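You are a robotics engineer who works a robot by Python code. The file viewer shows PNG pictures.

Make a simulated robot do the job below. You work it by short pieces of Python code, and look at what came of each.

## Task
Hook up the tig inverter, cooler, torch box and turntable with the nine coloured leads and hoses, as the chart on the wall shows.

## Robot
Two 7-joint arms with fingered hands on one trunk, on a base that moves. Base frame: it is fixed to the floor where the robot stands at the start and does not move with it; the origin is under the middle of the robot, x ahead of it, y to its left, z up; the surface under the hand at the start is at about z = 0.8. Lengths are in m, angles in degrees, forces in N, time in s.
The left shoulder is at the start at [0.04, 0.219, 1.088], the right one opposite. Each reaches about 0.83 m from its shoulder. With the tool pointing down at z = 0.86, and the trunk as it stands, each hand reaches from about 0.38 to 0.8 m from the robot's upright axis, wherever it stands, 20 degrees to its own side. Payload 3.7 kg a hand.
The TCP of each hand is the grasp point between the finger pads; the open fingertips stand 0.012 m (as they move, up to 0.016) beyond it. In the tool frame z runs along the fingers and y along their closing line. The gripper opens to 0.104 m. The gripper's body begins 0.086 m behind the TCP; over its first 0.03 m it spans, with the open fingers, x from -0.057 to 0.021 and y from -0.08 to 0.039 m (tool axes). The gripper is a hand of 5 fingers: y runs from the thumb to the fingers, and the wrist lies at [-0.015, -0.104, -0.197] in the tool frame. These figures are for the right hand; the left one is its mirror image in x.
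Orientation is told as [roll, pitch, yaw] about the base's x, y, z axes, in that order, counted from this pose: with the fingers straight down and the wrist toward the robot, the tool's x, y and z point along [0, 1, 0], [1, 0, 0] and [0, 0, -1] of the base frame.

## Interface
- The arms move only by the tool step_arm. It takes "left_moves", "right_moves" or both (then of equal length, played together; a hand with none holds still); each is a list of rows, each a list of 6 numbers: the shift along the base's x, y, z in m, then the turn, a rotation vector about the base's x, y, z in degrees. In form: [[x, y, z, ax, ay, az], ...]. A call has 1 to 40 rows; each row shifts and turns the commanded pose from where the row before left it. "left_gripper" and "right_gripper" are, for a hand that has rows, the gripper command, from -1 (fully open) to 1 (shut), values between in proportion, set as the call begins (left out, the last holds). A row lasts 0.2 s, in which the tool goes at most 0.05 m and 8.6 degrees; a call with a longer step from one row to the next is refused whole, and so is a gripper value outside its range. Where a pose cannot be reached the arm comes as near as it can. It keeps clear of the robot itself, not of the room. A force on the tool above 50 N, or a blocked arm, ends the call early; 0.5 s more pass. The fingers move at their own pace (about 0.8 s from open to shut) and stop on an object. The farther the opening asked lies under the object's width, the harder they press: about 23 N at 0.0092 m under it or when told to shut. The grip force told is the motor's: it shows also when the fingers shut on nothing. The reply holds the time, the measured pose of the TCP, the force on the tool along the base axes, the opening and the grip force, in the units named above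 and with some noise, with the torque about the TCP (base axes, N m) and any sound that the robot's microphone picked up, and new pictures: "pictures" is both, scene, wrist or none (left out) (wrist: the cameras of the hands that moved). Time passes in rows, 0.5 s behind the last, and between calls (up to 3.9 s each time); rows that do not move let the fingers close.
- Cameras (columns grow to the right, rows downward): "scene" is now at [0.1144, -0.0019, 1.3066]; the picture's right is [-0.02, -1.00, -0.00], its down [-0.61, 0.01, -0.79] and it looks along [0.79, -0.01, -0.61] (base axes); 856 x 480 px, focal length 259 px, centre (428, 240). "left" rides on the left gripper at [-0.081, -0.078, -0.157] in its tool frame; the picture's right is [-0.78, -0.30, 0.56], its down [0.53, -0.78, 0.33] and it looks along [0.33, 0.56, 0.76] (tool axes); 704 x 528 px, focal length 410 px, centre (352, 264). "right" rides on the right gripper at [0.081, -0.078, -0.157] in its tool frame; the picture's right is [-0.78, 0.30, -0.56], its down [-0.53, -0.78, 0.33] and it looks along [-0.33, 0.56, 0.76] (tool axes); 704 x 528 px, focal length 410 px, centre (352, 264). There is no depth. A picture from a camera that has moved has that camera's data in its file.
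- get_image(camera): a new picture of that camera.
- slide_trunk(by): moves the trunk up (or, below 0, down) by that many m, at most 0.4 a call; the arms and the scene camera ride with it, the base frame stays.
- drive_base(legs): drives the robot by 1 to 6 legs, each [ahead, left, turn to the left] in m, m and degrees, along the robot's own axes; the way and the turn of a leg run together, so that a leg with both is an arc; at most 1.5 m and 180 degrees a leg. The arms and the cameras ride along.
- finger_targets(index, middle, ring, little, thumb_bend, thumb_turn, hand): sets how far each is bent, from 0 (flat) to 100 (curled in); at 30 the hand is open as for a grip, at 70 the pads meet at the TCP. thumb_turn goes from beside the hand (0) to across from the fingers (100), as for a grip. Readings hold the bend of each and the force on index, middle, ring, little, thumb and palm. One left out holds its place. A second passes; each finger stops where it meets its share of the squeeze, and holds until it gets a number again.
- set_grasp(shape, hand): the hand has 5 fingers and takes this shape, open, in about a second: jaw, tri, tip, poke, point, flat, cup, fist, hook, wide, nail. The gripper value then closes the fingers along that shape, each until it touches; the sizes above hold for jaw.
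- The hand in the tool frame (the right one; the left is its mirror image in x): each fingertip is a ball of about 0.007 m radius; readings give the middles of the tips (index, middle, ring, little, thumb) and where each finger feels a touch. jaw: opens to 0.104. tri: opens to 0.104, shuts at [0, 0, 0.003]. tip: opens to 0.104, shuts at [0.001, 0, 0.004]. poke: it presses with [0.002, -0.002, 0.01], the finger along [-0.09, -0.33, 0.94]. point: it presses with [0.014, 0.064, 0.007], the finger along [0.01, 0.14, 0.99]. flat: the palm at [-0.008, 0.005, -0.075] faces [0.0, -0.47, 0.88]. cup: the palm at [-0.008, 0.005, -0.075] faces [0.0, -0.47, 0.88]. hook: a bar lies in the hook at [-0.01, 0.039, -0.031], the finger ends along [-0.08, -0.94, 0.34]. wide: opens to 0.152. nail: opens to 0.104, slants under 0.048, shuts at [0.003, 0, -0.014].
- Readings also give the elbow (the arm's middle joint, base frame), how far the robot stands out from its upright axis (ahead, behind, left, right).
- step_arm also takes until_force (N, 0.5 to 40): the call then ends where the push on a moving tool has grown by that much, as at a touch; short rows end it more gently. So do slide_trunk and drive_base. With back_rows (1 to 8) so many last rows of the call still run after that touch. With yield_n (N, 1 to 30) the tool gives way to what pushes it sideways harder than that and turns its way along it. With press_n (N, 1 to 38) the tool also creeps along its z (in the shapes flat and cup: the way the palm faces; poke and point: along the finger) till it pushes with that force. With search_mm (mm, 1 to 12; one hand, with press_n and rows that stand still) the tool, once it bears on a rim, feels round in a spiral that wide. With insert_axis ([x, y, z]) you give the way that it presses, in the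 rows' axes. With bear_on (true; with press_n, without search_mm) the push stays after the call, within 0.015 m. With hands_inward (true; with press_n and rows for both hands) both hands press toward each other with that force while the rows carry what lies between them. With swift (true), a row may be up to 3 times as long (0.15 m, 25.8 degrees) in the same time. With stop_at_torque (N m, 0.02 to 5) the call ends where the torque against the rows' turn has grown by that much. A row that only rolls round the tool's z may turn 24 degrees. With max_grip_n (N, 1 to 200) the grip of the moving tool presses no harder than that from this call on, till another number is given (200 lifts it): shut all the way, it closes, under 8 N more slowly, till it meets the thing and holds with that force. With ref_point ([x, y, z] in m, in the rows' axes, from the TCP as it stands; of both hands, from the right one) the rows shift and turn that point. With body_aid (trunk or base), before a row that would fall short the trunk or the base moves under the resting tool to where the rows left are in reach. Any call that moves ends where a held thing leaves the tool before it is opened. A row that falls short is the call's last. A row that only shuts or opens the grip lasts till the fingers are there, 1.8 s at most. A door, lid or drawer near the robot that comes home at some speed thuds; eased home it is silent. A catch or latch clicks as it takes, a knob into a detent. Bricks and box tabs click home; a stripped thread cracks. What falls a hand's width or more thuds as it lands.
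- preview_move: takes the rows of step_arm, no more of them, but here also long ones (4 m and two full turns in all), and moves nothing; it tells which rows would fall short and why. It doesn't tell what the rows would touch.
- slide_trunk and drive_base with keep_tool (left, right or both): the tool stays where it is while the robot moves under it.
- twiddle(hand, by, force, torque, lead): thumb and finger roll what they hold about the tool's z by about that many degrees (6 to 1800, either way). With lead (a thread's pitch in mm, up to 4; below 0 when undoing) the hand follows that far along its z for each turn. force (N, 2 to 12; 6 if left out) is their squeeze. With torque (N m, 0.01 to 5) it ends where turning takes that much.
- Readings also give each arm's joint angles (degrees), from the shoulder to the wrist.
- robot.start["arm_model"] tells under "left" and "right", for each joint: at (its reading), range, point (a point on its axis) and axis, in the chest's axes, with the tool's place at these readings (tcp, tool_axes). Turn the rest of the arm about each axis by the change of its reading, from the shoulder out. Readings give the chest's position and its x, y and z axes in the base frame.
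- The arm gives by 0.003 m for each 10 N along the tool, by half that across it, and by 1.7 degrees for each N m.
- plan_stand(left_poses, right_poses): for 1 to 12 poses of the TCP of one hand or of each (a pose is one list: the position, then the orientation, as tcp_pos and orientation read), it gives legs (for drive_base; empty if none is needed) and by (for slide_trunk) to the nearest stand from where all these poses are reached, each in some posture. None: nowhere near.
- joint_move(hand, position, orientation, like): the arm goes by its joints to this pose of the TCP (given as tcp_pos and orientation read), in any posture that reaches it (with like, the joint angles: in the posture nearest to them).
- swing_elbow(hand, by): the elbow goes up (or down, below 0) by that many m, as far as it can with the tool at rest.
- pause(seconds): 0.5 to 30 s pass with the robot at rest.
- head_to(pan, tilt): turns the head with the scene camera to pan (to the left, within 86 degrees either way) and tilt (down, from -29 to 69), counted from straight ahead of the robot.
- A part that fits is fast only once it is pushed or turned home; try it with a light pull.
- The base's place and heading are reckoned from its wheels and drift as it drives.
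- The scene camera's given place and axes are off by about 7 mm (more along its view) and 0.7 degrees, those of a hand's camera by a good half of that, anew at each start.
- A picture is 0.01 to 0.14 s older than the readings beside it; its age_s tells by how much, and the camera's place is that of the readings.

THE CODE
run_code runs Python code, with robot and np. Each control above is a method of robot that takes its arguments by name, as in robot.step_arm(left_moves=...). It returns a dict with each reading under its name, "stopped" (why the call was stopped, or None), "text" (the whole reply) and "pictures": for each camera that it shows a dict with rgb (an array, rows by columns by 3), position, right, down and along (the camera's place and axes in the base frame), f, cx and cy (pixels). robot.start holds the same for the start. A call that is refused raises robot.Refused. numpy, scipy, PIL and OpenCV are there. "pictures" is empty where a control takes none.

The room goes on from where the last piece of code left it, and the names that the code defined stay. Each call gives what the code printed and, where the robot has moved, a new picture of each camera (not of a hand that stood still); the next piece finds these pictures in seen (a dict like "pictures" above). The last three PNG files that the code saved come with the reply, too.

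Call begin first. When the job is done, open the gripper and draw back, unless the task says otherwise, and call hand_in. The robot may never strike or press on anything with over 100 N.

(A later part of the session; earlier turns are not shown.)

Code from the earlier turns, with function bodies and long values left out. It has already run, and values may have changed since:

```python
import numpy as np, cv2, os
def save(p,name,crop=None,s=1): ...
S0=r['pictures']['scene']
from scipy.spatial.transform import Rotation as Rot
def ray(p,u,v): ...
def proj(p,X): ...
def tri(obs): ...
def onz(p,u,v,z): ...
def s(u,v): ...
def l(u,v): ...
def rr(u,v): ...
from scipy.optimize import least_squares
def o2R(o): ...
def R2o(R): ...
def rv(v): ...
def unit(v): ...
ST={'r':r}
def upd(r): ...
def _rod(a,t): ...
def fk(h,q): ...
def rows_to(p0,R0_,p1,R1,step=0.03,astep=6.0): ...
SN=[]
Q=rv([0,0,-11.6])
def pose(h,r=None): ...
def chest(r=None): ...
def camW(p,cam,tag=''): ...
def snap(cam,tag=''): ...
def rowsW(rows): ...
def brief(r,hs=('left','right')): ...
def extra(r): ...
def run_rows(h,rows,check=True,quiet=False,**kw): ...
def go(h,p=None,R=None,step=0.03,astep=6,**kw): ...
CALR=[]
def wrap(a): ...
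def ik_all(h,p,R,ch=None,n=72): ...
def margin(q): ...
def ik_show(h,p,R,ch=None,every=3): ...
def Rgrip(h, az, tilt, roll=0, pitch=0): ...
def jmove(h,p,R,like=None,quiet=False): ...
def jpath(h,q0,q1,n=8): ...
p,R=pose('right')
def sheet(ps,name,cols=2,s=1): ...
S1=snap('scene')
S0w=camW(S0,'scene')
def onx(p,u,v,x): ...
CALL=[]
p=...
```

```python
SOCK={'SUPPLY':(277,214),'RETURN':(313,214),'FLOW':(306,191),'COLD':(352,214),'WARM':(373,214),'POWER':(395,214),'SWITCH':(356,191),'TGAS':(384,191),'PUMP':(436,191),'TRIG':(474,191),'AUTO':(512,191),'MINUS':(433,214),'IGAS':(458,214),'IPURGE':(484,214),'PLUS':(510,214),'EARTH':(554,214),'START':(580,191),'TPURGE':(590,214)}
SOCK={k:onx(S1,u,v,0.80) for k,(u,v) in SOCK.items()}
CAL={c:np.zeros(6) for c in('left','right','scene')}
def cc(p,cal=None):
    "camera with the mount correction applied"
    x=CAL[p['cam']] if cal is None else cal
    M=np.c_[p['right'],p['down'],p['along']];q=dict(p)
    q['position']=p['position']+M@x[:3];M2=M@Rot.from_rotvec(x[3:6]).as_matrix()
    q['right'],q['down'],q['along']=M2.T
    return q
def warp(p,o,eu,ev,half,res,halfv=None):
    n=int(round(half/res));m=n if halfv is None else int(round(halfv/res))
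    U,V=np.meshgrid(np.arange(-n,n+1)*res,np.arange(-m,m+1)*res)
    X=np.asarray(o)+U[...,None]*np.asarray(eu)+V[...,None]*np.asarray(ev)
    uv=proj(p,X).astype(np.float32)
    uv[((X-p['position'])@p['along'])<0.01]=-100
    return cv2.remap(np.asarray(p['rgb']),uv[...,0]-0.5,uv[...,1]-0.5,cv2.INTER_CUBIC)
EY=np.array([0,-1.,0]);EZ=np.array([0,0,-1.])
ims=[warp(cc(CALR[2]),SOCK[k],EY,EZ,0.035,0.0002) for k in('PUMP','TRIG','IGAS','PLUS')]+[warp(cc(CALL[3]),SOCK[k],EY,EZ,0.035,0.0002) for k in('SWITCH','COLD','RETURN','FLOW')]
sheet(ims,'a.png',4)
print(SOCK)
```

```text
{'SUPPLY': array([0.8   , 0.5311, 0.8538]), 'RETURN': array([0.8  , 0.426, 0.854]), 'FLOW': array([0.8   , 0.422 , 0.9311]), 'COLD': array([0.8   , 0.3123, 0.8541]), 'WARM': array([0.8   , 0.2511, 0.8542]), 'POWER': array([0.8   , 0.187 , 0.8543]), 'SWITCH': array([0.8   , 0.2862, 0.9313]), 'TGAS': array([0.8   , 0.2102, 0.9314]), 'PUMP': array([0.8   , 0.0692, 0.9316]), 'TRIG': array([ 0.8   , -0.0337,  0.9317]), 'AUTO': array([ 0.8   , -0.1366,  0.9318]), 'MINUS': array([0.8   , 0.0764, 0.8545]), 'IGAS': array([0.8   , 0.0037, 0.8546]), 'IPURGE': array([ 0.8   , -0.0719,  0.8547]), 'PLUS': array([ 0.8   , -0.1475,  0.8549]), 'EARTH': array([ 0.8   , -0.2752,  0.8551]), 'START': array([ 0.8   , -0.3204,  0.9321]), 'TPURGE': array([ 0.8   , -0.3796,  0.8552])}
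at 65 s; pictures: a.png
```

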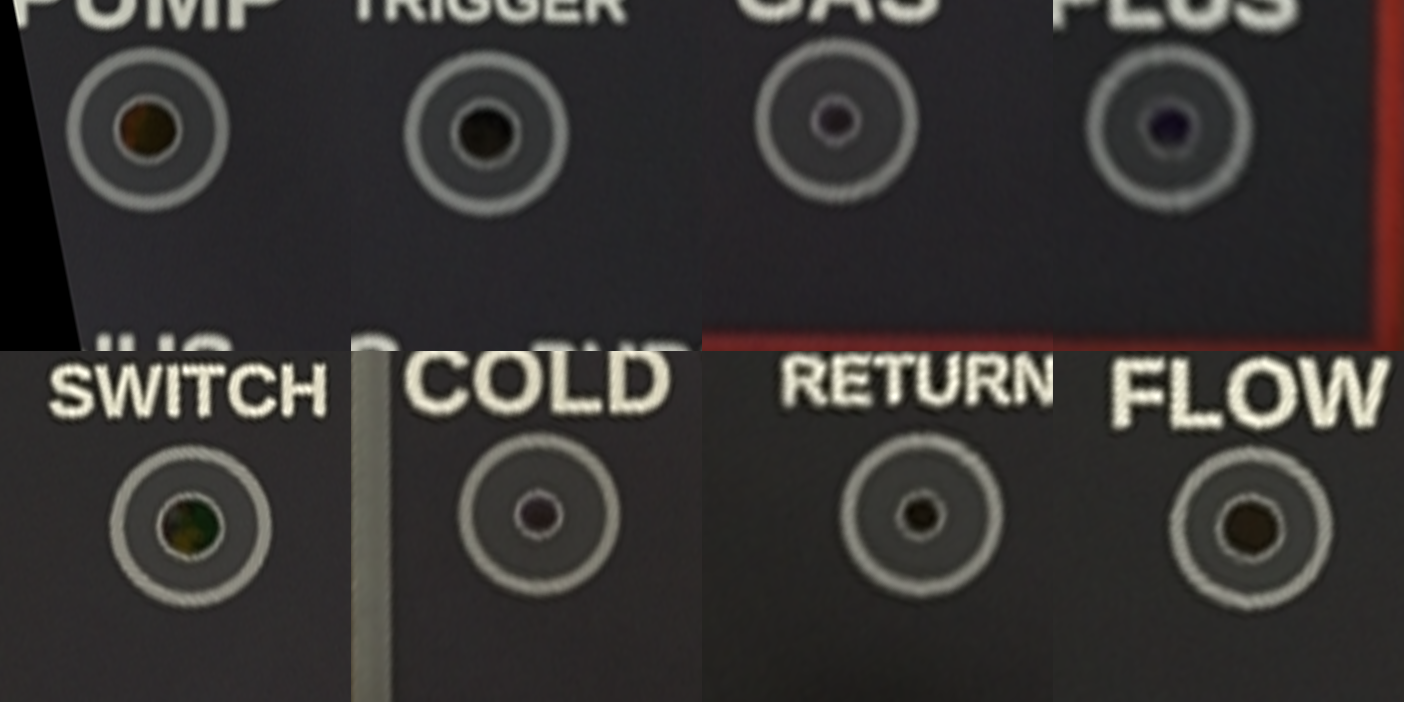

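```python
RES=0.0004
def ringT(rad=0.0149,w=0.0013):
    n=int(0.019/RES);U,V=np.meshgrid(np.arange(-n,n+1)*RES,np.arange(-n,n+1)*RES);rr_=np.hypot(U,V)
    T=np.exp(-((rr_-rad)/w)**2/2).astype(np.float32);M=((rr_>0.009)&(rr_<0.0185)).astype(np.float32)
    return T,M,n
TT,TM,Tn=ringT()
def find_ring(p,X,half=0.038):
    "p: corrected camera. gives pixel, score, point on the panel"
    uv=proj(p,X);H,W=p['rgb'].shape[:2]
    if (X-p['position'])@p['along']<0.05 or not(12<uv[0]<W-12 and 12<uv[1]<H-12):return None
    im=warp(p,X,EY,EZ,half,RES).astype(np.float32).mean(2)
    sc=cv2.matchTemplate(im,TT,cv2.TM_CCOEFF_NORMED,mask=TM);sc[~np.isfinite(sc)]=0
    j,i=np.unravel_index(sc.argmax(),sc.shape)
    if not(0<i<sc.shape[1]-1 and 0<j<sc.shape[0]-1):return None
    di=0.5*(sc[j,i-1]-sc[j,i+1])/(sc[j,i-1]-2*sc[j,i]+sc[j,i+1]);dj=0.5*(sc[j-1,i]-sc[j+1,i])/(sc[j-1,i]-2*sc[j,i]+sc[j+1,i])
    n=(sc.shape[0]-1)/2;Y=X+EY*(i+di-n)*RES+EZ*(j+dj-n)*RES
    return proj(p,Y),sc[j,i],Y
def detect(ps,thr=0.7):
    O=[]
    for p in ps:
        q=cc(p)
        for k,X in SOCK.items():
            f=find_ring(q,X)
            if f and f[1]>thr:O.append((p,k,f[0],f[1]))
    return O
def BA(O,cams=('left','right','scene'),per=True,verbose=True):
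    names=list(SOCK);ids=sorted({o[0]['id'] for o in O})
    x0=np.r_[np.concatenate([CAL[c] for c in cams]),np.concatenate([SOCK[k] for k in names]),np.zeros(6*len(ids))]
    nc=6*len(cams);ns=3*len(names)
    G={i:[o for o in O if o[0]['id']==i] for i in ids}
    def f(x,raw=False):
        Xs=x[nc:nc+ns].reshape(-1,3);D=x[nc+ns:].reshape(-1,6);res=[]
        for n,i in enumerate(ids):
            p=SN[i];c=cams.index(p['cam']);q=cc(p,x[6*c:6*c+6]+D[n]*per)
            res.append((proj(q,Xs[[names.index(o[1]) for o in G[i]]])-np.array([o[2] for o in G[i]])).ravel())
        res=np.concatenate(res)
        if raw:return res
        return np.r_[res/0.2,(D/np.r_[[0.0006]*3,[0.0012]*3]).ravel(),(x[:nc].reshape(-1,6)/np.r_[[0.005]*3,[0.012]*3]).ravel(),(Xs-x0[nc:nc+ns].reshape(-1,3)).ravel()/0.05]
    s=least_squares(f,x0,x_scale=0.001,loss='soft_l1')
    for n,c in enumerate(cams):CAL[c]=s.x[6*n:6*n+6]
    for n,k in enumerate(names):SOCK[k]=s.x[nc+3*n:nc+3*n+3]
    D=s.x[nc+ns:].reshape(-1,6)
    if verbose:
        print('rms px',np.sqrt(np.mean(f(s.x,True)**2)),'n',len(O))
        for c in cams:print(c,CAL[c][:3]*1000,np.degrees(CAL[c][3:]))
        print('per-picture mm',np.abs(D[:,:3]).max(1).round(4)*1000,'deg',np.degrees(np.abs(D[:,3:]).max(1)).round(2))
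    return s
PS=CALR[1:]+CALL+[S1]
for it in range(2):
    O=detect(PS);s_=BA(O)
for k in SOCK:print(k,SOCK[k],sum(o[1]==k for o in O))
```

```text
rms px 0.03496238548721949 n 110
left [-1.7617 -0.7598 -5.6328] [ 0.0457 -0.1126  0.2149]
right [3.3286 5.196  4.2394] [-0.3247  0.0215 -0.5061]
scene [ 2.3342 -1.5065  7.5528] [ 0.4343 -0.118   0.0159]
per-picture mm [0.2 0.5 0.6 0.2 0.6 0.4 0.1 0.4 0.2 0.6 0.8 0.5 0.2 0.4] deg [0.03 0.07 0.05 0.03 0.04 0.08 0.   0.04 0.03 0.04 0.06 0.01 0.04 0.01]
rms px 0.034392132639208504 n 111
left [-1.7689 -0.7366 -5.6392] [ 0.0522 -0.1117  0.2149]
right [3.2601 5.2299 4.1957] [-0.3158  0.0304 -0.5024]
scene [ 2.1709 -1.6608  7.644 ] [ 0.4235 -0.1097  0.0223]
per-picture mm [0.2 0.5 0.6 0.2 0.6 0.4 0.1 0.4 0.2 0.5 0.8 0.5 0.2 0.4] deg [0.03 0.07 0.05 0.03 0.04 0.07 0.   0.04 0.03 0.04 0.06 0.01 0.04 0.01]
SUPPLY [0.7975 0.5168 0.8594] 5
RETURN [0.7972 0.4165 0.8596] 6
FLOW [0.797  0.4165 0.9346] 5
COLD [0.7971 0.3086 0.8597] 8
WARM [0.7968 0.2467 0.8599] 8
POWER [0.7968 0.1847 0.8599] 9
SWITCH [0.7969 0.2817 0.9348] 7
TGAS [0.7968 0.2068 0.935 ] 8
PUMP [0.7965 0.0671 0.9351] 8
TRIG [ 0.7965 -0.0329  0.9351] 5
AUTO [ 0.7962 -0.1329  0.9353] 5
MINUS [0.7965 0.0769 0.8602] 7
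IGAS [0.7964 0.0039 0.8603] 8
IPURGE [ 0.7963 -0.07    0.8604] 6
PLUS [ 0.7963 -0.143   0.8604] 5
EARTH [ 0.7957 -0.2675  0.8608] 4
START [ 0.7956 -0.3173  0.9358] 4
TPURGE [ 0.7955 -0.3674  0.8609] 3
at 65 s; pictures: none, as the robot has not moved
```

```python
def top(p,cx,cy,half,z=0.81,res=0.0005,halfv=None,grid=0.05):
    q=cc(p);im=warp(q,(cx,cy,z),(0,-1,0),(-1,0,0),half,res,halfv).copy()
    H,W=im.shape[:2];hv=half if halfv is None else halfv
    if grid:
        for y in np.arange(np.ceil((cy-half)/grid),(cy+half)/grid)*grid:
            u=int(round((cy-y)/res+(W-1)/2));cv2.line(im,(u,0),(u,10),(255,255,255),1);cv2.putText(im,'%.2f'%y,(u-16,24),0,0.45,(255,255,255),1)
            for x in np.arange(np.ceil((cx-hv)/grid),(cx+hv)/grid)*grid:
                v=int(round((cx-x)/res+(H-1)/2));cv2.drawMarker(im,(u,v),(0,255,255),cv2.MARKER_CROSS,5,1)
        for x in np.arange(np.ceil((cx-hv)/grid),(cx+hv)/grid)*grid:
            v=int(round((cx-x)/res+(H-1)/2));cv2.putText(im,'%.2f'%x,(2,v+4),0,0.45,(255,255,255),1)
    return im
save(top(S1,0.58,0.1,0.6,res=0.0008,halfv=0.26),'a.png')
go('left',(0.50,0.30,1.05),(0,12,-25));robot.pause(seconds=0.5);T1=snap('left')
save(top(T1,0.58,0.3,0.3,res=0.0005,halfv=0.24),'b.png')
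```

```text
left pos [0.5009 0.2999 1.0514] ori [  0.2  12.3 -25.1] F [ 0.3 -0.6  0.6] T [-0.01 -0.02  0.01] open 0.1037 gf 0.1 elb [0.31 0.55 1.13] q [100, 55, -67, 111, 93, -96, 32]
at 66 s; pictures: scene, left, a.png, b.png
```

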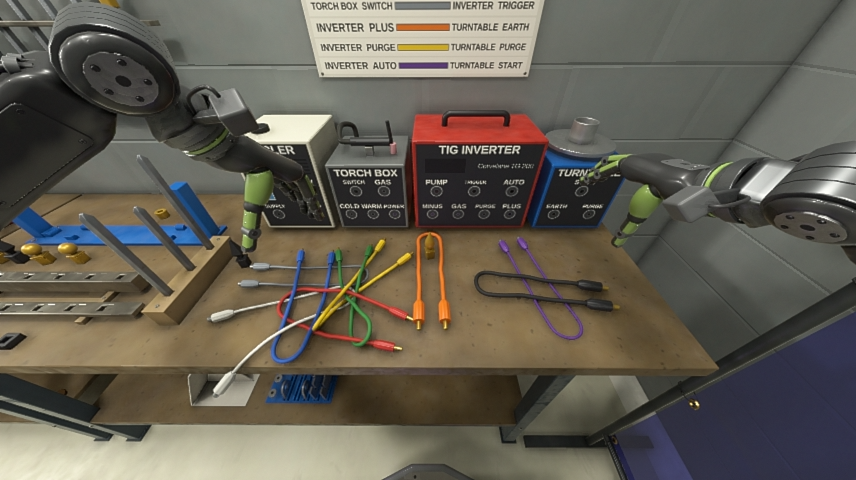

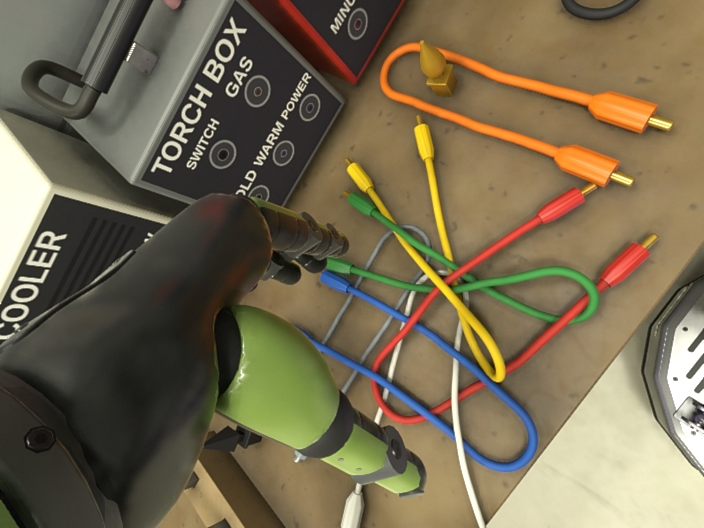

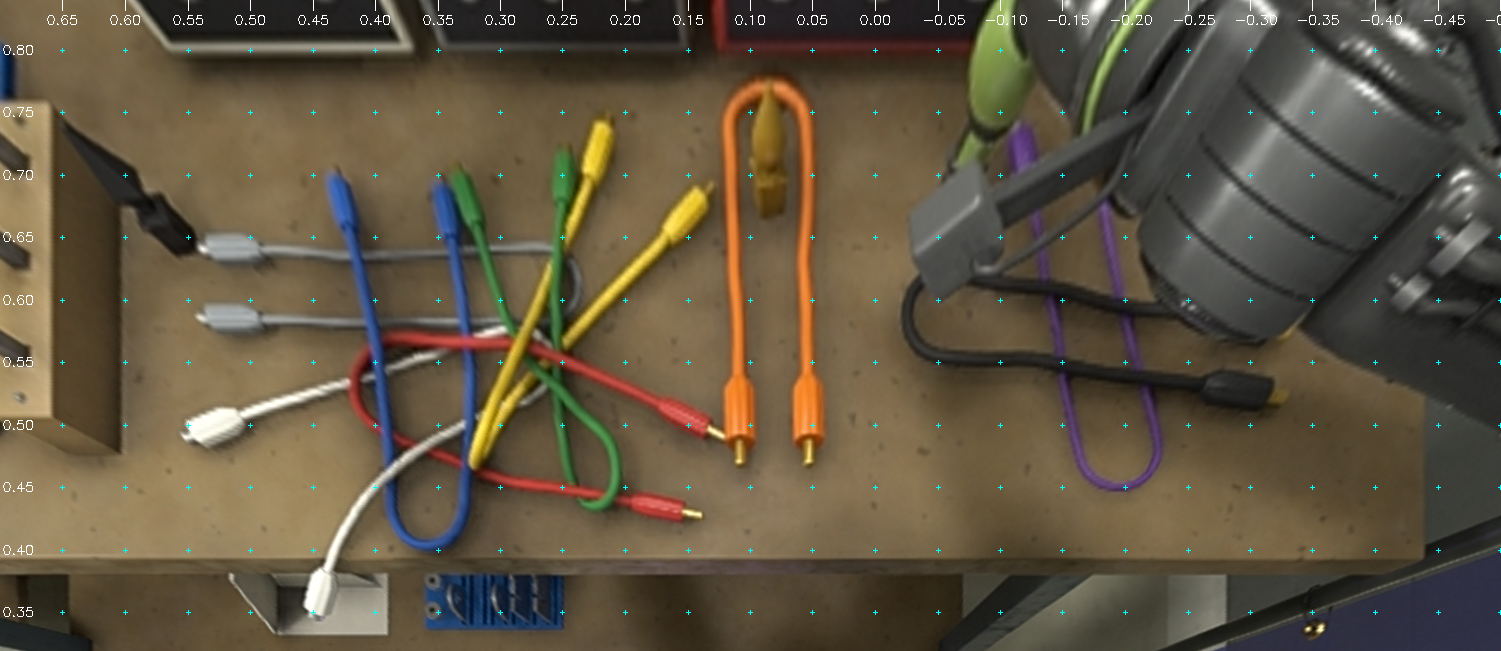

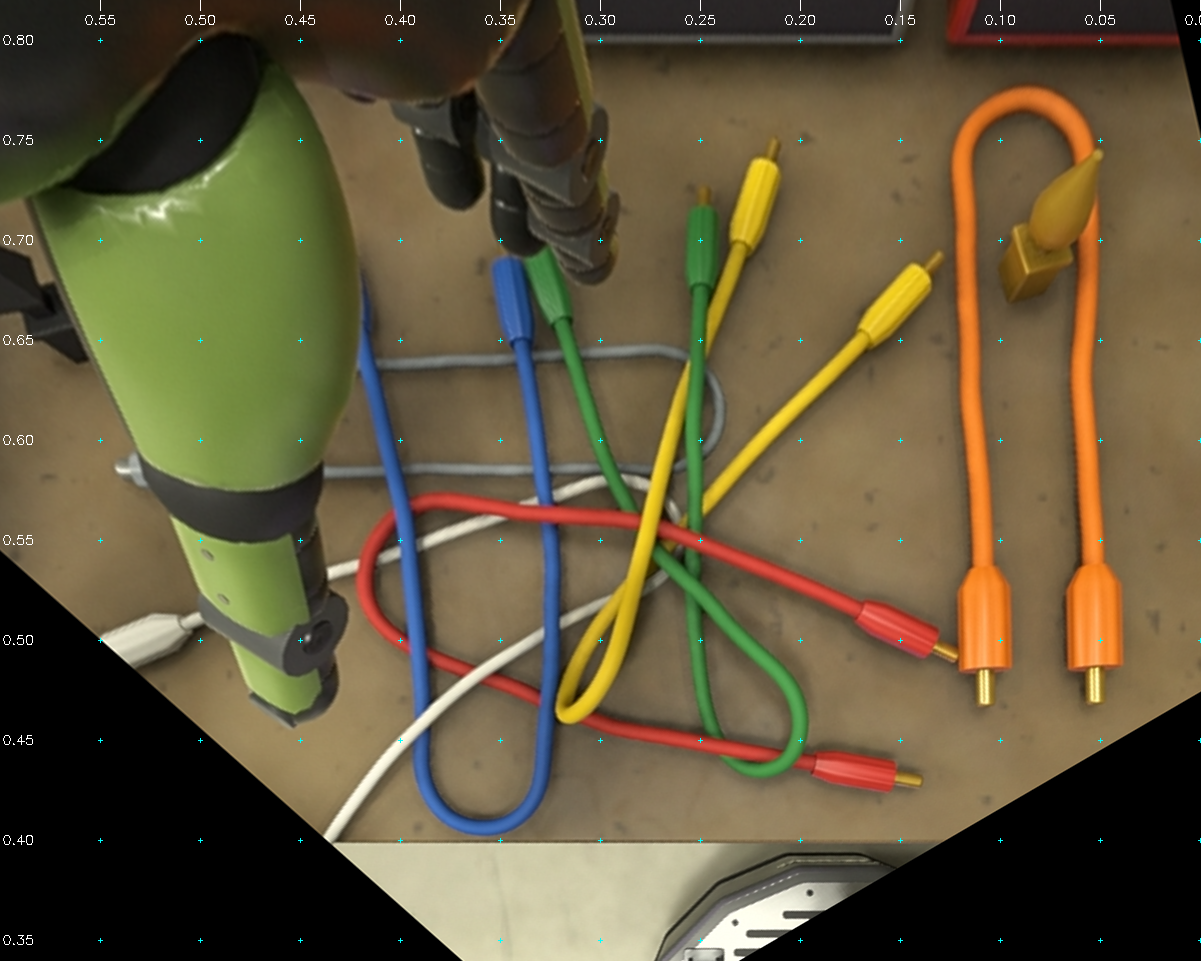

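```python
go('left',(0.52,0.32,1.08),(0,-20,-10))
go('right',(0.56,-0.12,1.0),Rgrip('right',0,40,roll=0)@np.eye(3),check=True) if False else None
def tips(h):
    r=ST['r'];print(h,r[h+'_shape'],'open',r[h+'_opening'],'bend',r[h+'_bend'],'ff',r[h+'_finger forces']);print(np.array(r[h+'_fingertips']))
def grip(h,g,n=1,**kw):
    return run_rows(h,[[0]*6]*n,check=False,g=g,**kw)
for sh in('tri','nail','tip'):
    upd(robot.set_grasp(shape=sh,hand='right'));tips('right')
    for g in(0.3,0.7):
        grip('right',g,quiet=True);tips('right')
```

```text
left pos [0.5195 0.321  1.0781] ori [ -0.4 -20.3 -10. ] F [0.2 0.6 0.6] T [-0.01 -0.02 -0.02] open 0.1037 gf 0.1 elb [0.23 0.6  1.11] q [95, 71, -62, 132, 69, -77, 52]
right tri open 0.1021 bend [31.0, 30.0, 93.0, 92.0, 30.0, 97.0] ff [0.0, 0.0, 0.1, 0.1, 0.0, 0.0]
[[ 0.0078  0.0576  0.0024]
 [-0.0094  0.059   0.0045]
 [-0.0259 -0.0081 -0.0521]
 [-0.0359 -0.0084 -0.0551]
 [ 0.0002 -0.0585  0.0017]]
  >> left_mean force: [-0.02, 0.09, 0.05] | right_mean force: [-0.07, -0.11, 0.02]
right tri open 0.0386 bend [56.0, 56.0, 95.0, 96.0, 55.0, 100.0] ff [0.1, 0.0, 0.0, 0.1, 0.0, 0.1]
[[ 0.0085  0.0254  0.0041]
 [-0.0096  0.0261  0.003 ]
 [-0.0255 -0.0069 -0.055 ]
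 [-0.0358 -0.0093 -0.062 ]
 [ 0.0004 -0.0262  0.0032]]
  >> left_mean force: [0.15, 0.04, 0.13] | right_mean force: [0.08, -0.27, -0.13]
right tri open 0.0162 bend [65.0, 64.0, 95.0, 96.0, 64.0, 100.0] ff [0.1, 0.0, 0.1, 0.0, 0.0, 0.1]
[[ 0.0088  0.0146  0.0034]
 [-0.0082  0.0144  0.0034]
 [-0.0257 -0.0066 -0.0561]
 [-0.0357 -0.0083 -0.0618]
 [ 0.0007 -0.015   0.0029]]
right nail open 0.0968 bend [31.0, 91.0, 95.0, 96.0, 34.0, 97.0] ff [0.1, 0.0, 0.0, 0.0, 0.0, 0.1]
[[-0.0004  0.0567  0.0031]
 [-0.0086 -0.0051 -0.043 ]
 [-0.0257 -0.0066 -0.0561]
 [-0.0357 -0.0083 -0.0618]
 [ 0.0017 -0.0574  0.0017]]
  >> left_mean force: [0.09, 0.0, -0.06] | right_mean force: [-0.08, 0.07, -0.31]
right nail open 0.0353 bend [67.0, 93.0, 95.0, 96.0, 46.0, 100.0] ff [0.1, 0.1, 0.0, 0.0, 0.1, 0.0]
[[ 0.0023  0.0247 -0.0133]
 [-0.0088 -0.0038 -0.047 ]
 [-0.0246 -0.0075 -0.0551]
 [-0.0363 -0.0077 -0.0622]
 [ 0.0016 -0.026  -0.0148]]
  >> left_mean force: [0.25, -0.02, 0.06] | right_mean force: [0.05, -0.1, -0.04]
right nail open 0.0157 bend [74.0, 94.0, 96.0, 97.0, 50.0, 100.0] ff [0.0, 0.0, 0.0, 0.1, 0.0, 0.1]
[[ 0.0033  0.0118 -0.0148]
 [-0.0092 -0.0041 -0.0491]
 [-0.0254 -0.0067 -0.0568]
 [-0.0359 -0.0075 -0.0611]
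 [ 0.002  -0.0149 -0.0163]]
right tip open 0.0934 bend [32.0, 93.0, 95.0, 96.0, 33.0, 97.0] ff [0.0, 0.1, 0.0, 0.0, 0.0, 0.1]
[[ 0.0002  0.0565  0.0036]
 [-0.0093 -0.0043 -0.0468]
 [-0.0253 -0.0069 -0.0551]
 [-0.0359 -0.0075 -0.0611]
 [ 0.0011 -0.0578  0.0015]]
  >> left_mean force: [0.11, 0.12, 0.09] | right_mean force: [-0.06, -0.13, -0.07]
right tip open 0.0354 bend [56.0, 93.0, 95.0, 96.0, 56.0, 100.0] ff [0.0, 0.0, 0.0, 0.1, 0.1, 0.0]
[[ 0.0003  0.024   0.0035]
 [-0.0093 -0.0043 -0.0468]
 [-0.0253 -0.0069 -0.0551]
 [-0.0368 -0.0082 -0.0619]
 [-0.0001 -0.0248  0.0024]]
  >> left_mean force: [-0.1, -0.01, -0.01] | right_mean force: [0.31, 0.01, 0.14]
right tip open 0.0166 bend [70.0, 94.0, 96.0, 97.0, 63.0, 100.0] ff [0.1, 0.1, 0.0, 0.1, 0.1, 0.1]
[[ 0.0028  0.0077  0.0013]
 [-0.0083 -0.0046 -0.0485]
 [-0.0246 -0.0065 -0.0573]
 [-0.0371 -0.0079 -0.0641]
 [ 0.0013 -0.012   0.002 ]]
at 81 s; pictures: scene, right, left
```

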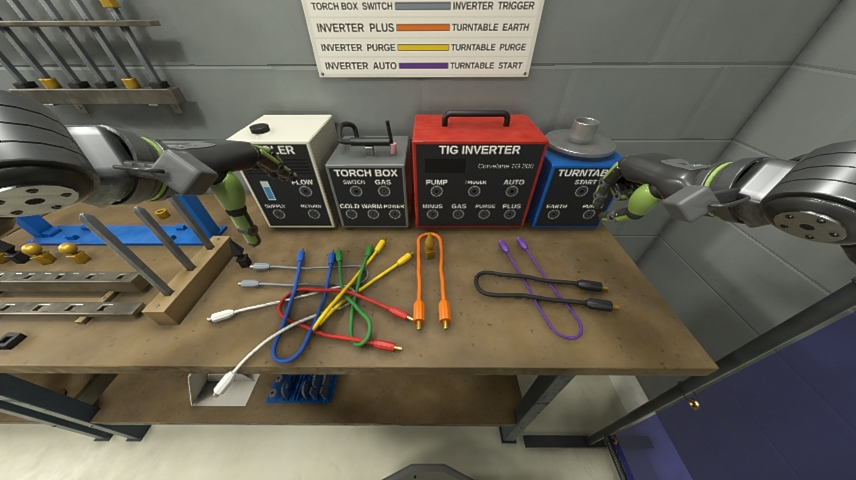

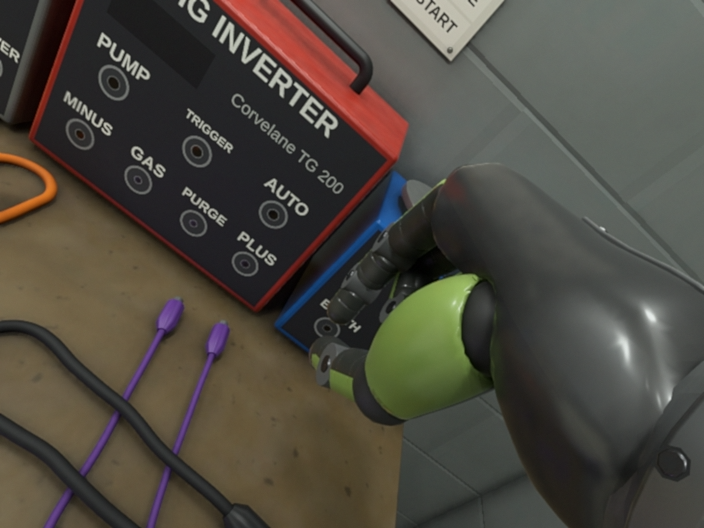

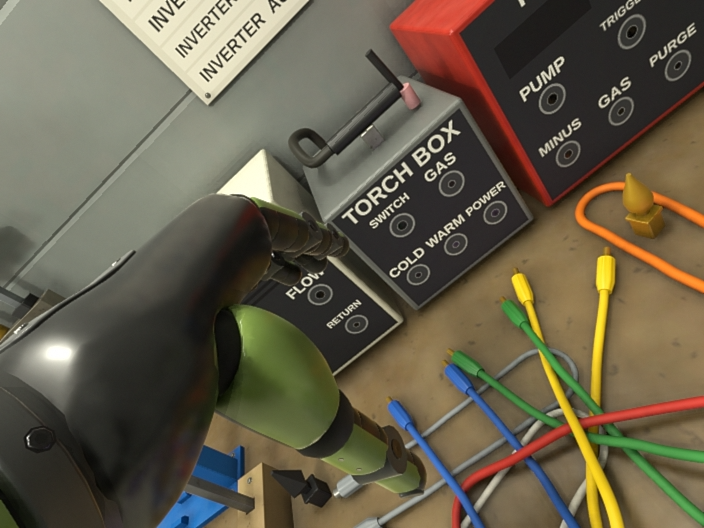

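```python
for g in(0.4,0.5,0.6,0.65,0.7,0.75,0.8,0.7,0.6):
    r=robot.step_arm(right_moves=[[0]*6]*3,right_gripper=g);upd(r);f=np.array(r['right_fingertips']);print(g,r['right_opening'],r['right_bend'],f[0],f[4],np.linalg.norm(f[0]-f[4])-0.014)
go('right',(0.60,0.0,0.98),(0,-20,0))
go('left',(0.56,0.26,1.05),(0,-30,-35))
robot.pause(seconds=0.5);a=snap('left');uv=proj(cc(a),pose('right')[0]);print(uv)
u,v=uv.astype(int);save(a,'a.png',(u-130,v-130,u+130,v+90),4)
```

```text
0.4 0.0304 [57.0, 93.0, 95.0, 96.0, 58.0, 100.0] [-0.0004  0.0231  0.0039] [ 0.0006 -0.0238  0.0026] 0.03292866927582754
0.5 0.0252 [60.0, 93.0, 95.0, 96.0, 61.0, 100.0] [0.0005 0.0199 0.0045] [ 0.0001 -0.0213  0.0034] 0.02721662286020047
0.6 0.0195 [61.0, 93.0, 95.0, 96.0, 62.0, 100.0] [-0.0004  0.0182  0.0039] [-0.0005 -0.0187  0.0033] 0.02290501320958984
0.65 0.0177 [62.0, 93.0, 95.0, 96.0, 62.0, 100.0] [0.     0.0166 0.0038] [-0.0005 -0.0187  0.0033] 0.021307081442679454
0.7 0.0155 [64.0, 93.0, 95.0, 96.0, 65.0, 100.0] [0.     0.0148 0.0034] [ 0.0004 -0.0156  0.002 ] 0.016434848447133756
0.75 0.0114 [64.0, 93.0, 95.0, 96.0, 65.0, 100.0] [0.0012 0.0127 0.0031] [ 0.0002 -0.0136  0.004 ] 0.012334388164527381
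0.8 0.0105 [65.0, 93.0, 95.0, 96.0, 66.0, 100.0] [0.001  0.0124 0.0041] [-0.001  -0.013   0.0037] 0.011481758181098886
0.7 0.0137 [64.0, 93.0, 95.0, 96.0, 64.0, 100.0] [0.0015 0.0143 0.0037] [-0.0002 -0.014   0.0031] 0.014357362359711806
0.6 0.0195 [62.0, 93.0, 95.0, 96.0, 62.0, 100.0] [-0.0001  0.0171  0.0048] [-0.0006 -0.0181  0.0035] 0.021227546039995465
right pos [0.6005 0.0003 0.9782] ori [ -0.6 -20.1  -0.1] F [0.7 0.6 0.3] T [0.04 0.04 0.01] open 0.0195 gf 0.1 elb [ 0.39 -0.29  1.05] q [80, 34, -72, 120, 32, -94, 74]
left pos [0.5587 0.2578 1.0527] ori [  0.5 -30.1 -34.8] F [-0.1 -0.2 -0.6] T [-0.01 -0.02 -0.02] open 0.1037 gf 0.0 elb [0.24 0.6  1.08] q [83, 70, -63, 126, 70, -47, 31]
[610.648  122.1971]
at 95 s; pictures: scene, right, left, a.png
```

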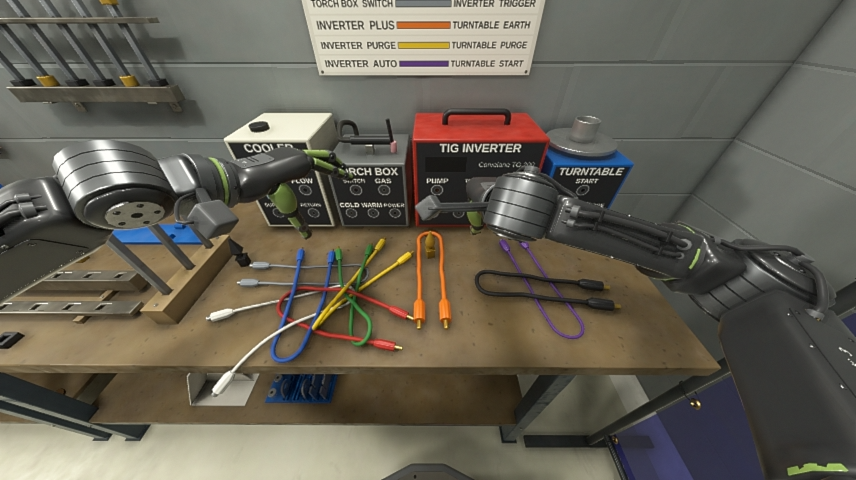

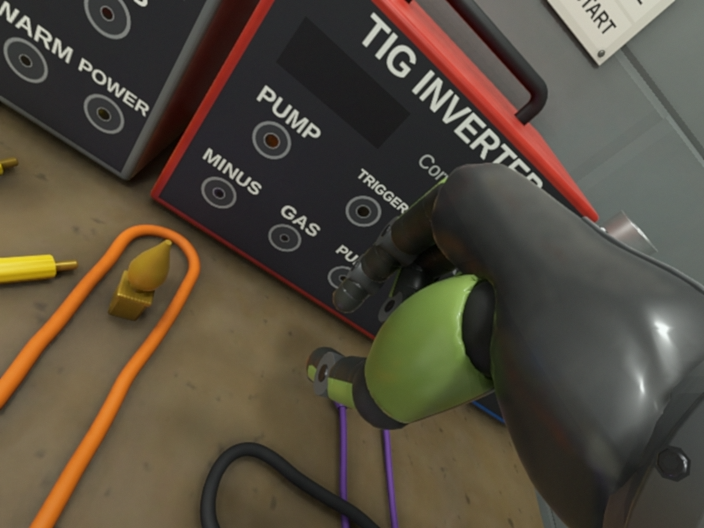

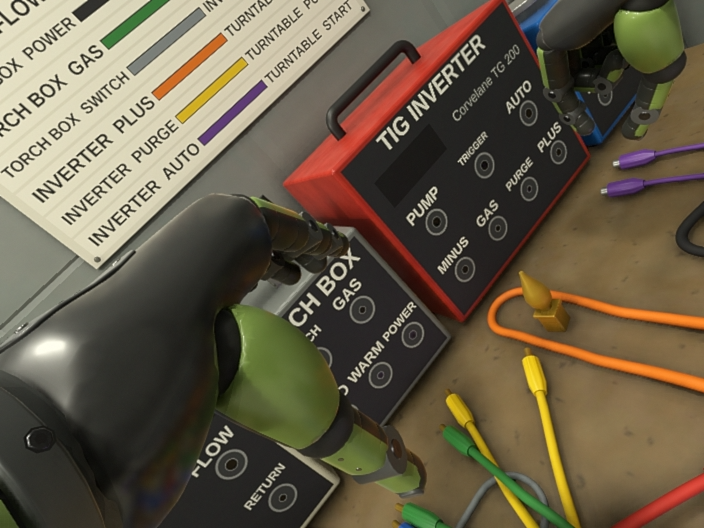

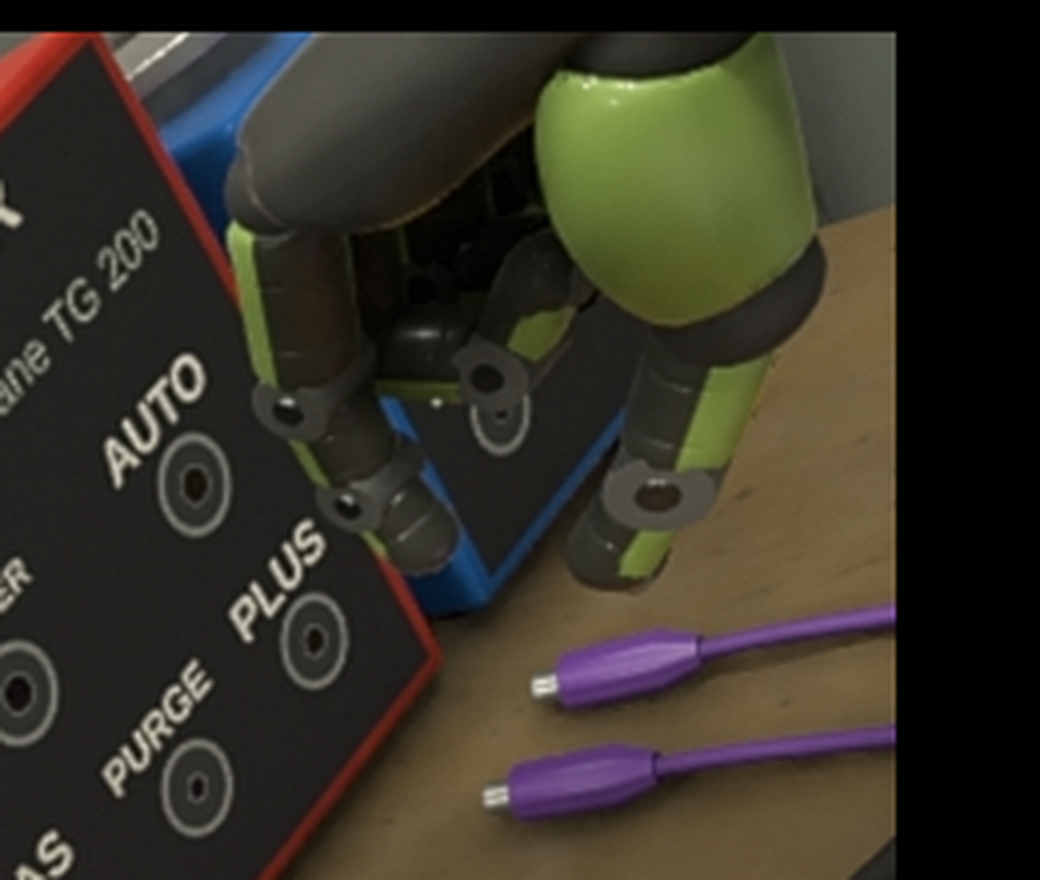

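```python
A1=snap('right');A2=a
def side(p,X,half=0.06,res=0.0003,ticks=0.01):
    "view on the vertical plane through X that faces the camera"
    q=cc(p);d=np.asarray(X)-q['position'];d[2]=0;d=unit(d);eu=np.array([d[1],-d[0],0])
    im=warp(q,X,eu,EZ,half,res).copy();n=(im.shape[0]-1)//2
    for k in np.arange(-int(half/ticks),int(half/ticks)+1):
        a_=int(round(n+k*ticks/res));cv2.line(im,(0,a_),(8,a_),(0,255,255),1);cv2.line(im,(a_,0),(a_,8),(0,255,255),1)
        if k%2==0:cv2.putText(im,'%.3f'%(X[2]-k*ticks),(10,a_+4),0,0.35,(255,255,255),1)
    im[::6,n]=(0,255,255)
    return im
def sidept(p,X,u,v,half=0.06,res=0.0003):
    q=cc(p);d=np.asarray(X)-q['position'];d[2]=0;d=unit(d);eu=np.array([d[1],-d[0],0]);n=int(round(half/res))
    return (q,*proj(q,np.asarray(X)+eu*(u-n)*res+EZ*(v-n)*res))
F=np.array([0.685,0.085,0.84])
sheet([side(p,F) for p in(A1,A2,CALR[6],CALL[6],CALL[5],CALR[1])],'a.png',3)
```

```text
at 95 s; pictures: a.png
```

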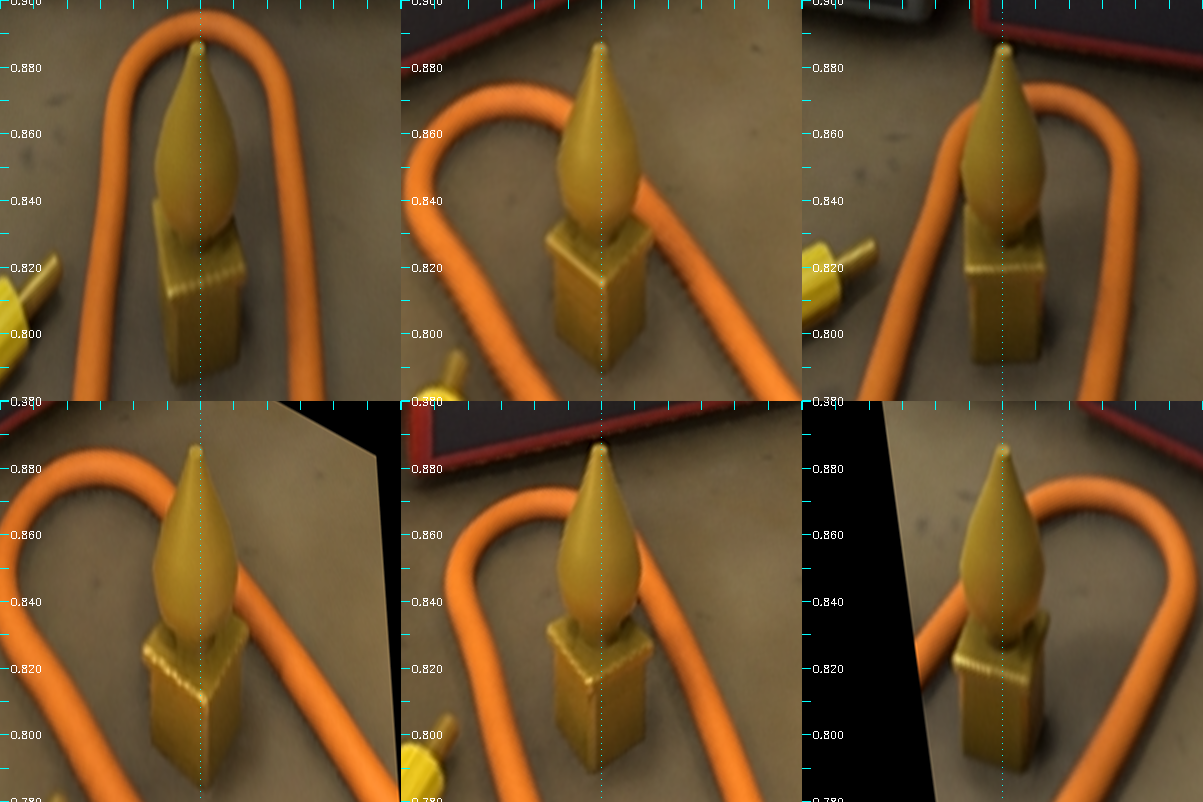

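```python
print(tri([sidept(p,F,u,v) for p,u,v in[(A1,197,46),(A2,199,47),(CALR[6],201,50),(CALL[6],196,48),(CALL[5],199,49),(CALR[1],201,50)]]))
# collar corners seen in CALR[6]
c1=onz(*sidept(CALR[6],F,163,267),0.828);c2=onz(*sidept(CALR[6],F,243,266),0.828);print(c1,c2,np.degrees(np.arctan2(*(c1-c2)[[1,0]]))-90)
b1=tri([sidept(A1,F,178,384),sidept(A2,F,203,372),sidept(CALR[6],F,171,363),sidept(CALL[6],F,204,384)]);print('foot corner',b1)
S2=snap('scene')
sheet([top(CALL[0],0.88,-0.0,0.2,z=1.06,halfv=0.14),top(CALR[0],0.88,0,0.2,z=1.06,halfv=0.14),top(S2,0.88,0,0.2,z=1.06,halfv=0.14),top(CALR[5],0.88,0,0.2,z=1.06,halfv=0.14)],'a.png')
for az in(105,):
    print('pick');ik_show('right',(0.685,0.085,0.82),Rgrip('right',az,35),every=2)
for az in(60,45):
    print('place',az);ik_show('right',(0.83,0.08,1.08),Rgrip('right',az,35),every=2)
```

```text
(array([0.686 , 0.0852, 0.8847]), [array([0.8, 1. ]), array([-0.1,  0.6]), array([ 0. , -0.6]), array([ 0.6, -0. ]), array([-0.3,  0.1]), array([ 0.3, -0.4])])
[0.674  0.0934 0.828 ] [0.6798 0.0709 0.828 ] 14.488957183040313
foot corner (array([0.6748, 0.091 , 0.8002]), [array([ 0.1, -0.4]), array([-0.2,  0.5]), array([ 0.4, -0.2]), array([ 0.8, -0. ])])
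pick
   [ 42  -7  -2  73  30 -80   6] m 15 elb [ 0.34 -0.09  0.87]
   [ 43 -13   6  73  23 -82   1] m 9 elb [ 0.34 -0.06  0.87]
   [ 44 -19  15  73  16 -84  -5] m 4 elb [ 0.34 -0.03  0.88]
   [ 105   14 -144   73 -155  -11  -38] m 3 elb [ 0.42 -0.19  1.15]
   [  97   22 -125   73  132  -14   20] m 22 elb [ 0.42 -0.23  1.11]
   [  91   25 -114   73  113  -19   31] m 32 elb [ 0.41 -0.25  1.08]
   [  85   27 -104   73  101  -25   36] m 43 elb [ 0.41 -0.25  1.06]
   [ 79  28 -92  73  92 -31  38] m 50 elb [ 0.4  -0.26  1.03]
   [ 72  27 -81  73  84 -37  37] m 50 elb [ 0.4  -0.26  1.  ]
   [ 66  26 -70  73  77 -43  36] m 48 elb [ 0.39 -0.25  0.97]
   [ 61  24 -60  73  71 -49  33] m 46 elb [ 0.38 -0.24  0.95]
   [ 56  20 -50  73  65 -55  30] m 43 elb [ 0.38 -0.22  0.92]
   [ 51  16 -40  73  59 -60  27] m 39 elb [ 0.37 -0.2   0.9 ]
   [ 48  12 -31  73  53 -65  23] m 34 elb [ 0.36 -0.18  0.89]
   [ 45   6 -22  73  47 -70  19] m 29 elb [ 0.36 -0.16  0.88]
   [ 43   1 -14  73  40 -74  14] m 23 elb [ 0.35 -0.13  0.87]
   [ 42  -5  -6  73  33 -78   9] m 18 elb [ 0.35 -0.1   0.87]
   [ 103   16 -139   73    5   10  158] m 7 elb [ 0.42 -0.2   1.14]
   [  97   22 -125   73  -48   14 -160] m 11 elb [ 0.42 -0.23  1.11]
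   [  91   25 -114   73  -67   19 -149] m 23 elb [ 0.41 -0.25  1.08]
   [  85   27 -104   73  -79   25 -144] m 28 elb [ 0.41 -0.25  1.06]
   [  79   28  -92   73  -88   31 -142] m 29 elb [ 0.4  -0.26  1.03]
   [  72   27  -81   73  -96   37 -143] m 29 elb [ 0.4  -0.26  1.  ]
   [  66   26  -70   73 -103   43 -144] m 27 elb [ 0.39 -0.25  0.97]
   [  61   24  -60   73 -109   49 -147] m 25 elb [ 0.38 -0.24  0.95]
   [  56   20  -50   73 -115   55 -150] m 22 elb [ 0.38 -0.22  0.92]
   [  51   16  -40   73 -121   60 -153] m 19 elb [ 0.37 -0.2   0.9 ]
   [  48   12  -31   73 -127   65 -157] m 15 elb [ 0.36 -0.18  0.89]
   [  45    6  -22   73 -133   70 -161] m 10 elb [ 0.36 -0.16  0.88]
   [  43    1  -14   73 -140   74 -166] m 6 elb [ 0.35 -0.13  0.87]
   [  42   -5   -6   73 -147   78 -171] m 1 elb [ 0.35 -0.1   0.87]
place 60
   [ 89 -18  10  32 -16 -72  53] m 5 elb [ 0.42 -0.03  1.1 ]
   [ 90 -20  20  32 -24 -71  51] m 2 elb [ 0.42 -0.02  1.1 ]
   [ 91 -23  30  32 -33 -69  48] m 0 elb [ 0.41 -0.01  1.11]
   [ 117   -5 -138   32  127  -45   75] m 8 elb [ 0.41 -0.09  1.21]
   [ 115   -3 -129   32  116  -47   77] m 18 elb [ 0.41 -0.1   1.21]
   [ 113   -1 -119   32  105  -50   78] m 21 elb [ 0.41 -0.1   1.2 ]
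   [ 110    0 -110   32   95  -52   79] m 22 elb [ 0.42 -0.11  1.19]
   [ 108    1 -100   32   86  -55   79] m 23 elb [ 0.42 -0.11  1.18]
   [105   1 -90  32  76 -58  78] m 23 elb [ 0.43 -0.11  1.17]
   [102   1 -81  32  67 -61  77] m 23 elb [ 0.43 -0.11  1.16]
   [100   0 -71  32  58 -63  76] m 22 elb [ 0.43 -0.11  1.15]
   [ 97  -1 -62  32  50 -66  74] m 21 elb [ 0.43 -0.1   1.13]
   [ 95  -3 -52  32  41 -68  72] m 20 elb [ 0.43 -0.1   1.13]
   [ 93  -4 -42  32  32 -69  69] m 18 elb [ 0.43 -0.09  1.12]
   [ 92  -7 -33  32  24 -71  67] m 16 elb [ 0.43 -0.08  1.11]
   [ 90  -9 -23  32  15 -72  64] m 14 elb [ 0.43 -0.07  1.11]
   [ 90 -11 -14  32   6 -72  61] m 11 elb [ 0.43 -0.06  1.1 ]
   [ 89 -14  -4  32  -2 -72  58] m 9 elb [ 0.43 -0.05  1.1 ]
   [ 89 -17   5  32 -11 -72  55] m 6 elb [ 0.42 -0.04  1.1 ]
   [  90  -20   20   32  156   71 -129] m 2 elb [ 0.42 -0.02  1.1 ]
   [  91  -23   30   32  147   69 -132] m 0 elb [ 0.41 -0.01  1.11]
   [ 117   -5 -138   32  -53   45 -105] m 8 elb [ 0.41 -0.09  1.21]
   [ 115   -3 -129   32  -64   47 -103] m 18 elb [ 0.41 -0.1   1.21]
   [ 113   -1 -119   32  -75   50 -102] m 21 elb [ 0.41 -0.1   1.2 ]
   [ 110    0 -110   32  -85   52 -101] m 22 elb [ 0.42 -0.11  1.19]
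   [ 108    1 -100   32  -94   55 -101] m 23 elb [ 0.42 -0.11  1.18]
   [ 105    1  -90   32 -104   58 -102] m 23 elb [ 0.43 -0.11  1.17]
   [ 102    1  -81   32 -113   61 -103] m 23 elb [ 0.43 -0.11  1.16]
   [ 100    0  -71   32 -122   63 -104] m 22 elb [ 0.43 -0.11  1.15]
   [  97   -1  -62   32 -130   66 -106] m 21 elb [ 0.43 -0.1   1.13]
   [  95   -3  -52   32 -139   68 -108] m 20 elb [ 0.43 -0.1   1.13]
   [  93   -4  -42   32 -148   69 -111] m 16 elb [ 0.43 -0.09  1.12]
   [  92   -7  -33   32 -156   71 -113] m 7 elb [ 0.43 -0.08  1.11]
place 45
   [ 91 -23  14  29 -34 -73  70] m 0 elb [ 0.41 -0.01  1.11]
   [ 116  -10 -138   29  114  -53   95] m 8 elb [ 0.4  -0.06  1.21]
   [ 114   -8 -129   29  104  -56   96] m 14 elb [ 0.41 -0.07  1.2 ]
   [ 112   -7 -119   29   94  -58   97] m 16 elb [ 0.41 -0.07  1.19]
   [ 110   -6 -110   29   84  -61   97] m 17 elb [ 0.42 -0.08  1.19]
   [ 108   -5 -100   29   75  -64   96] m 17 elb [ 0.42 -0.08  1.18]
   [105  -5 -91  29  66 -66  95] m 18 elb [ 0.42 -0.08  1.17]
   [103  -5 -81  29  56 -68  94] m 18 elb [ 0.42 -0.08  1.16]
   [101  -6 -72  29  47 -70  92] m 17 elb [ 0.43 -0.08  1.15]
   [ 98  -6 -62  29  38 -72  90] m 16 elb [ 0.43 -0.07  1.14]
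   [ 96  -8 -53  29  29 -73  88] m 15 elb [ 0.43 -0.07  1.13]
   [ 95  -9 -43  29  20 -74  86] m 13 elb [ 0.43 -0.06  1.12]
   [ 93 -11 -34  29  11 -75  83] m 11 elb [ 0.43 -0.06  1.12]
   [ 92 -13 -25  29   2 -75  81] m 9 elb [ 0.42 -0.05  1.11]
   [ 91 -16 -15  29  -7 -75  78] m 7 elb [ 0.42 -0.04  1.11]
   [ 91 -18  -5  29 -16 -75  75] m 5 elb [ 0.42 -0.03  1.11]
   [ 91 -20   4  29 -25 -74  73] m 2 elb [ 0.42 -0.02  1.11]
   [  91  -23   14   29  146   73 -110] m 0 elb [ 0.41 -0.01  1.11]
   [ 116  -10 -138   29  -66   53  -85] m 8 elb [ 0.4  -0.06  1.21]
   [ 114   -8 -129   29  -76   56  -84] m 14 elb [ 0.41 -0.07  1.2 ]
   [ 112   -7 -119   29  -86   58  -83] m 16 elb [ 0.41 -0.07  1.19]
   [ 110   -6 -110   29  -96   61  -83] m 17 elb [ 0.42 -0.08  1.19]
   [ 108   -5 -100   29 -105   64  -84] m 17 elb [ 0.42 -0.08  1.18]
   [ 105   -5  -91   29 -114   66  -85] m 18 elb [ 0.42 -0.08  1.17]
   [ 103   -5  -81   29 -124   68  -86] m 18 elb [ 0.42 -0.08  1.16]
   [ 101   -6  -72   29 -133   70  -88] m 17 elb [ 0.43 -0.08  1.15]
   [  98   -6  -62   29 -142   72  -90] m 16 elb [ 0.43 -0.07  1.14]
   [  96   -8  -53   29 -151   73  -92] m 13 elb [ 0.43 -0.07  1.13]
   [  95   -9  -43   29 -160   74  -94] m 4 elb [ 0.43 -0.06  1.12]
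   [  91  -20    4   29  155   74 -107] m 2 elb [ 0.42 -0.02  1.11]
at 95 s; pictures: a.png
```

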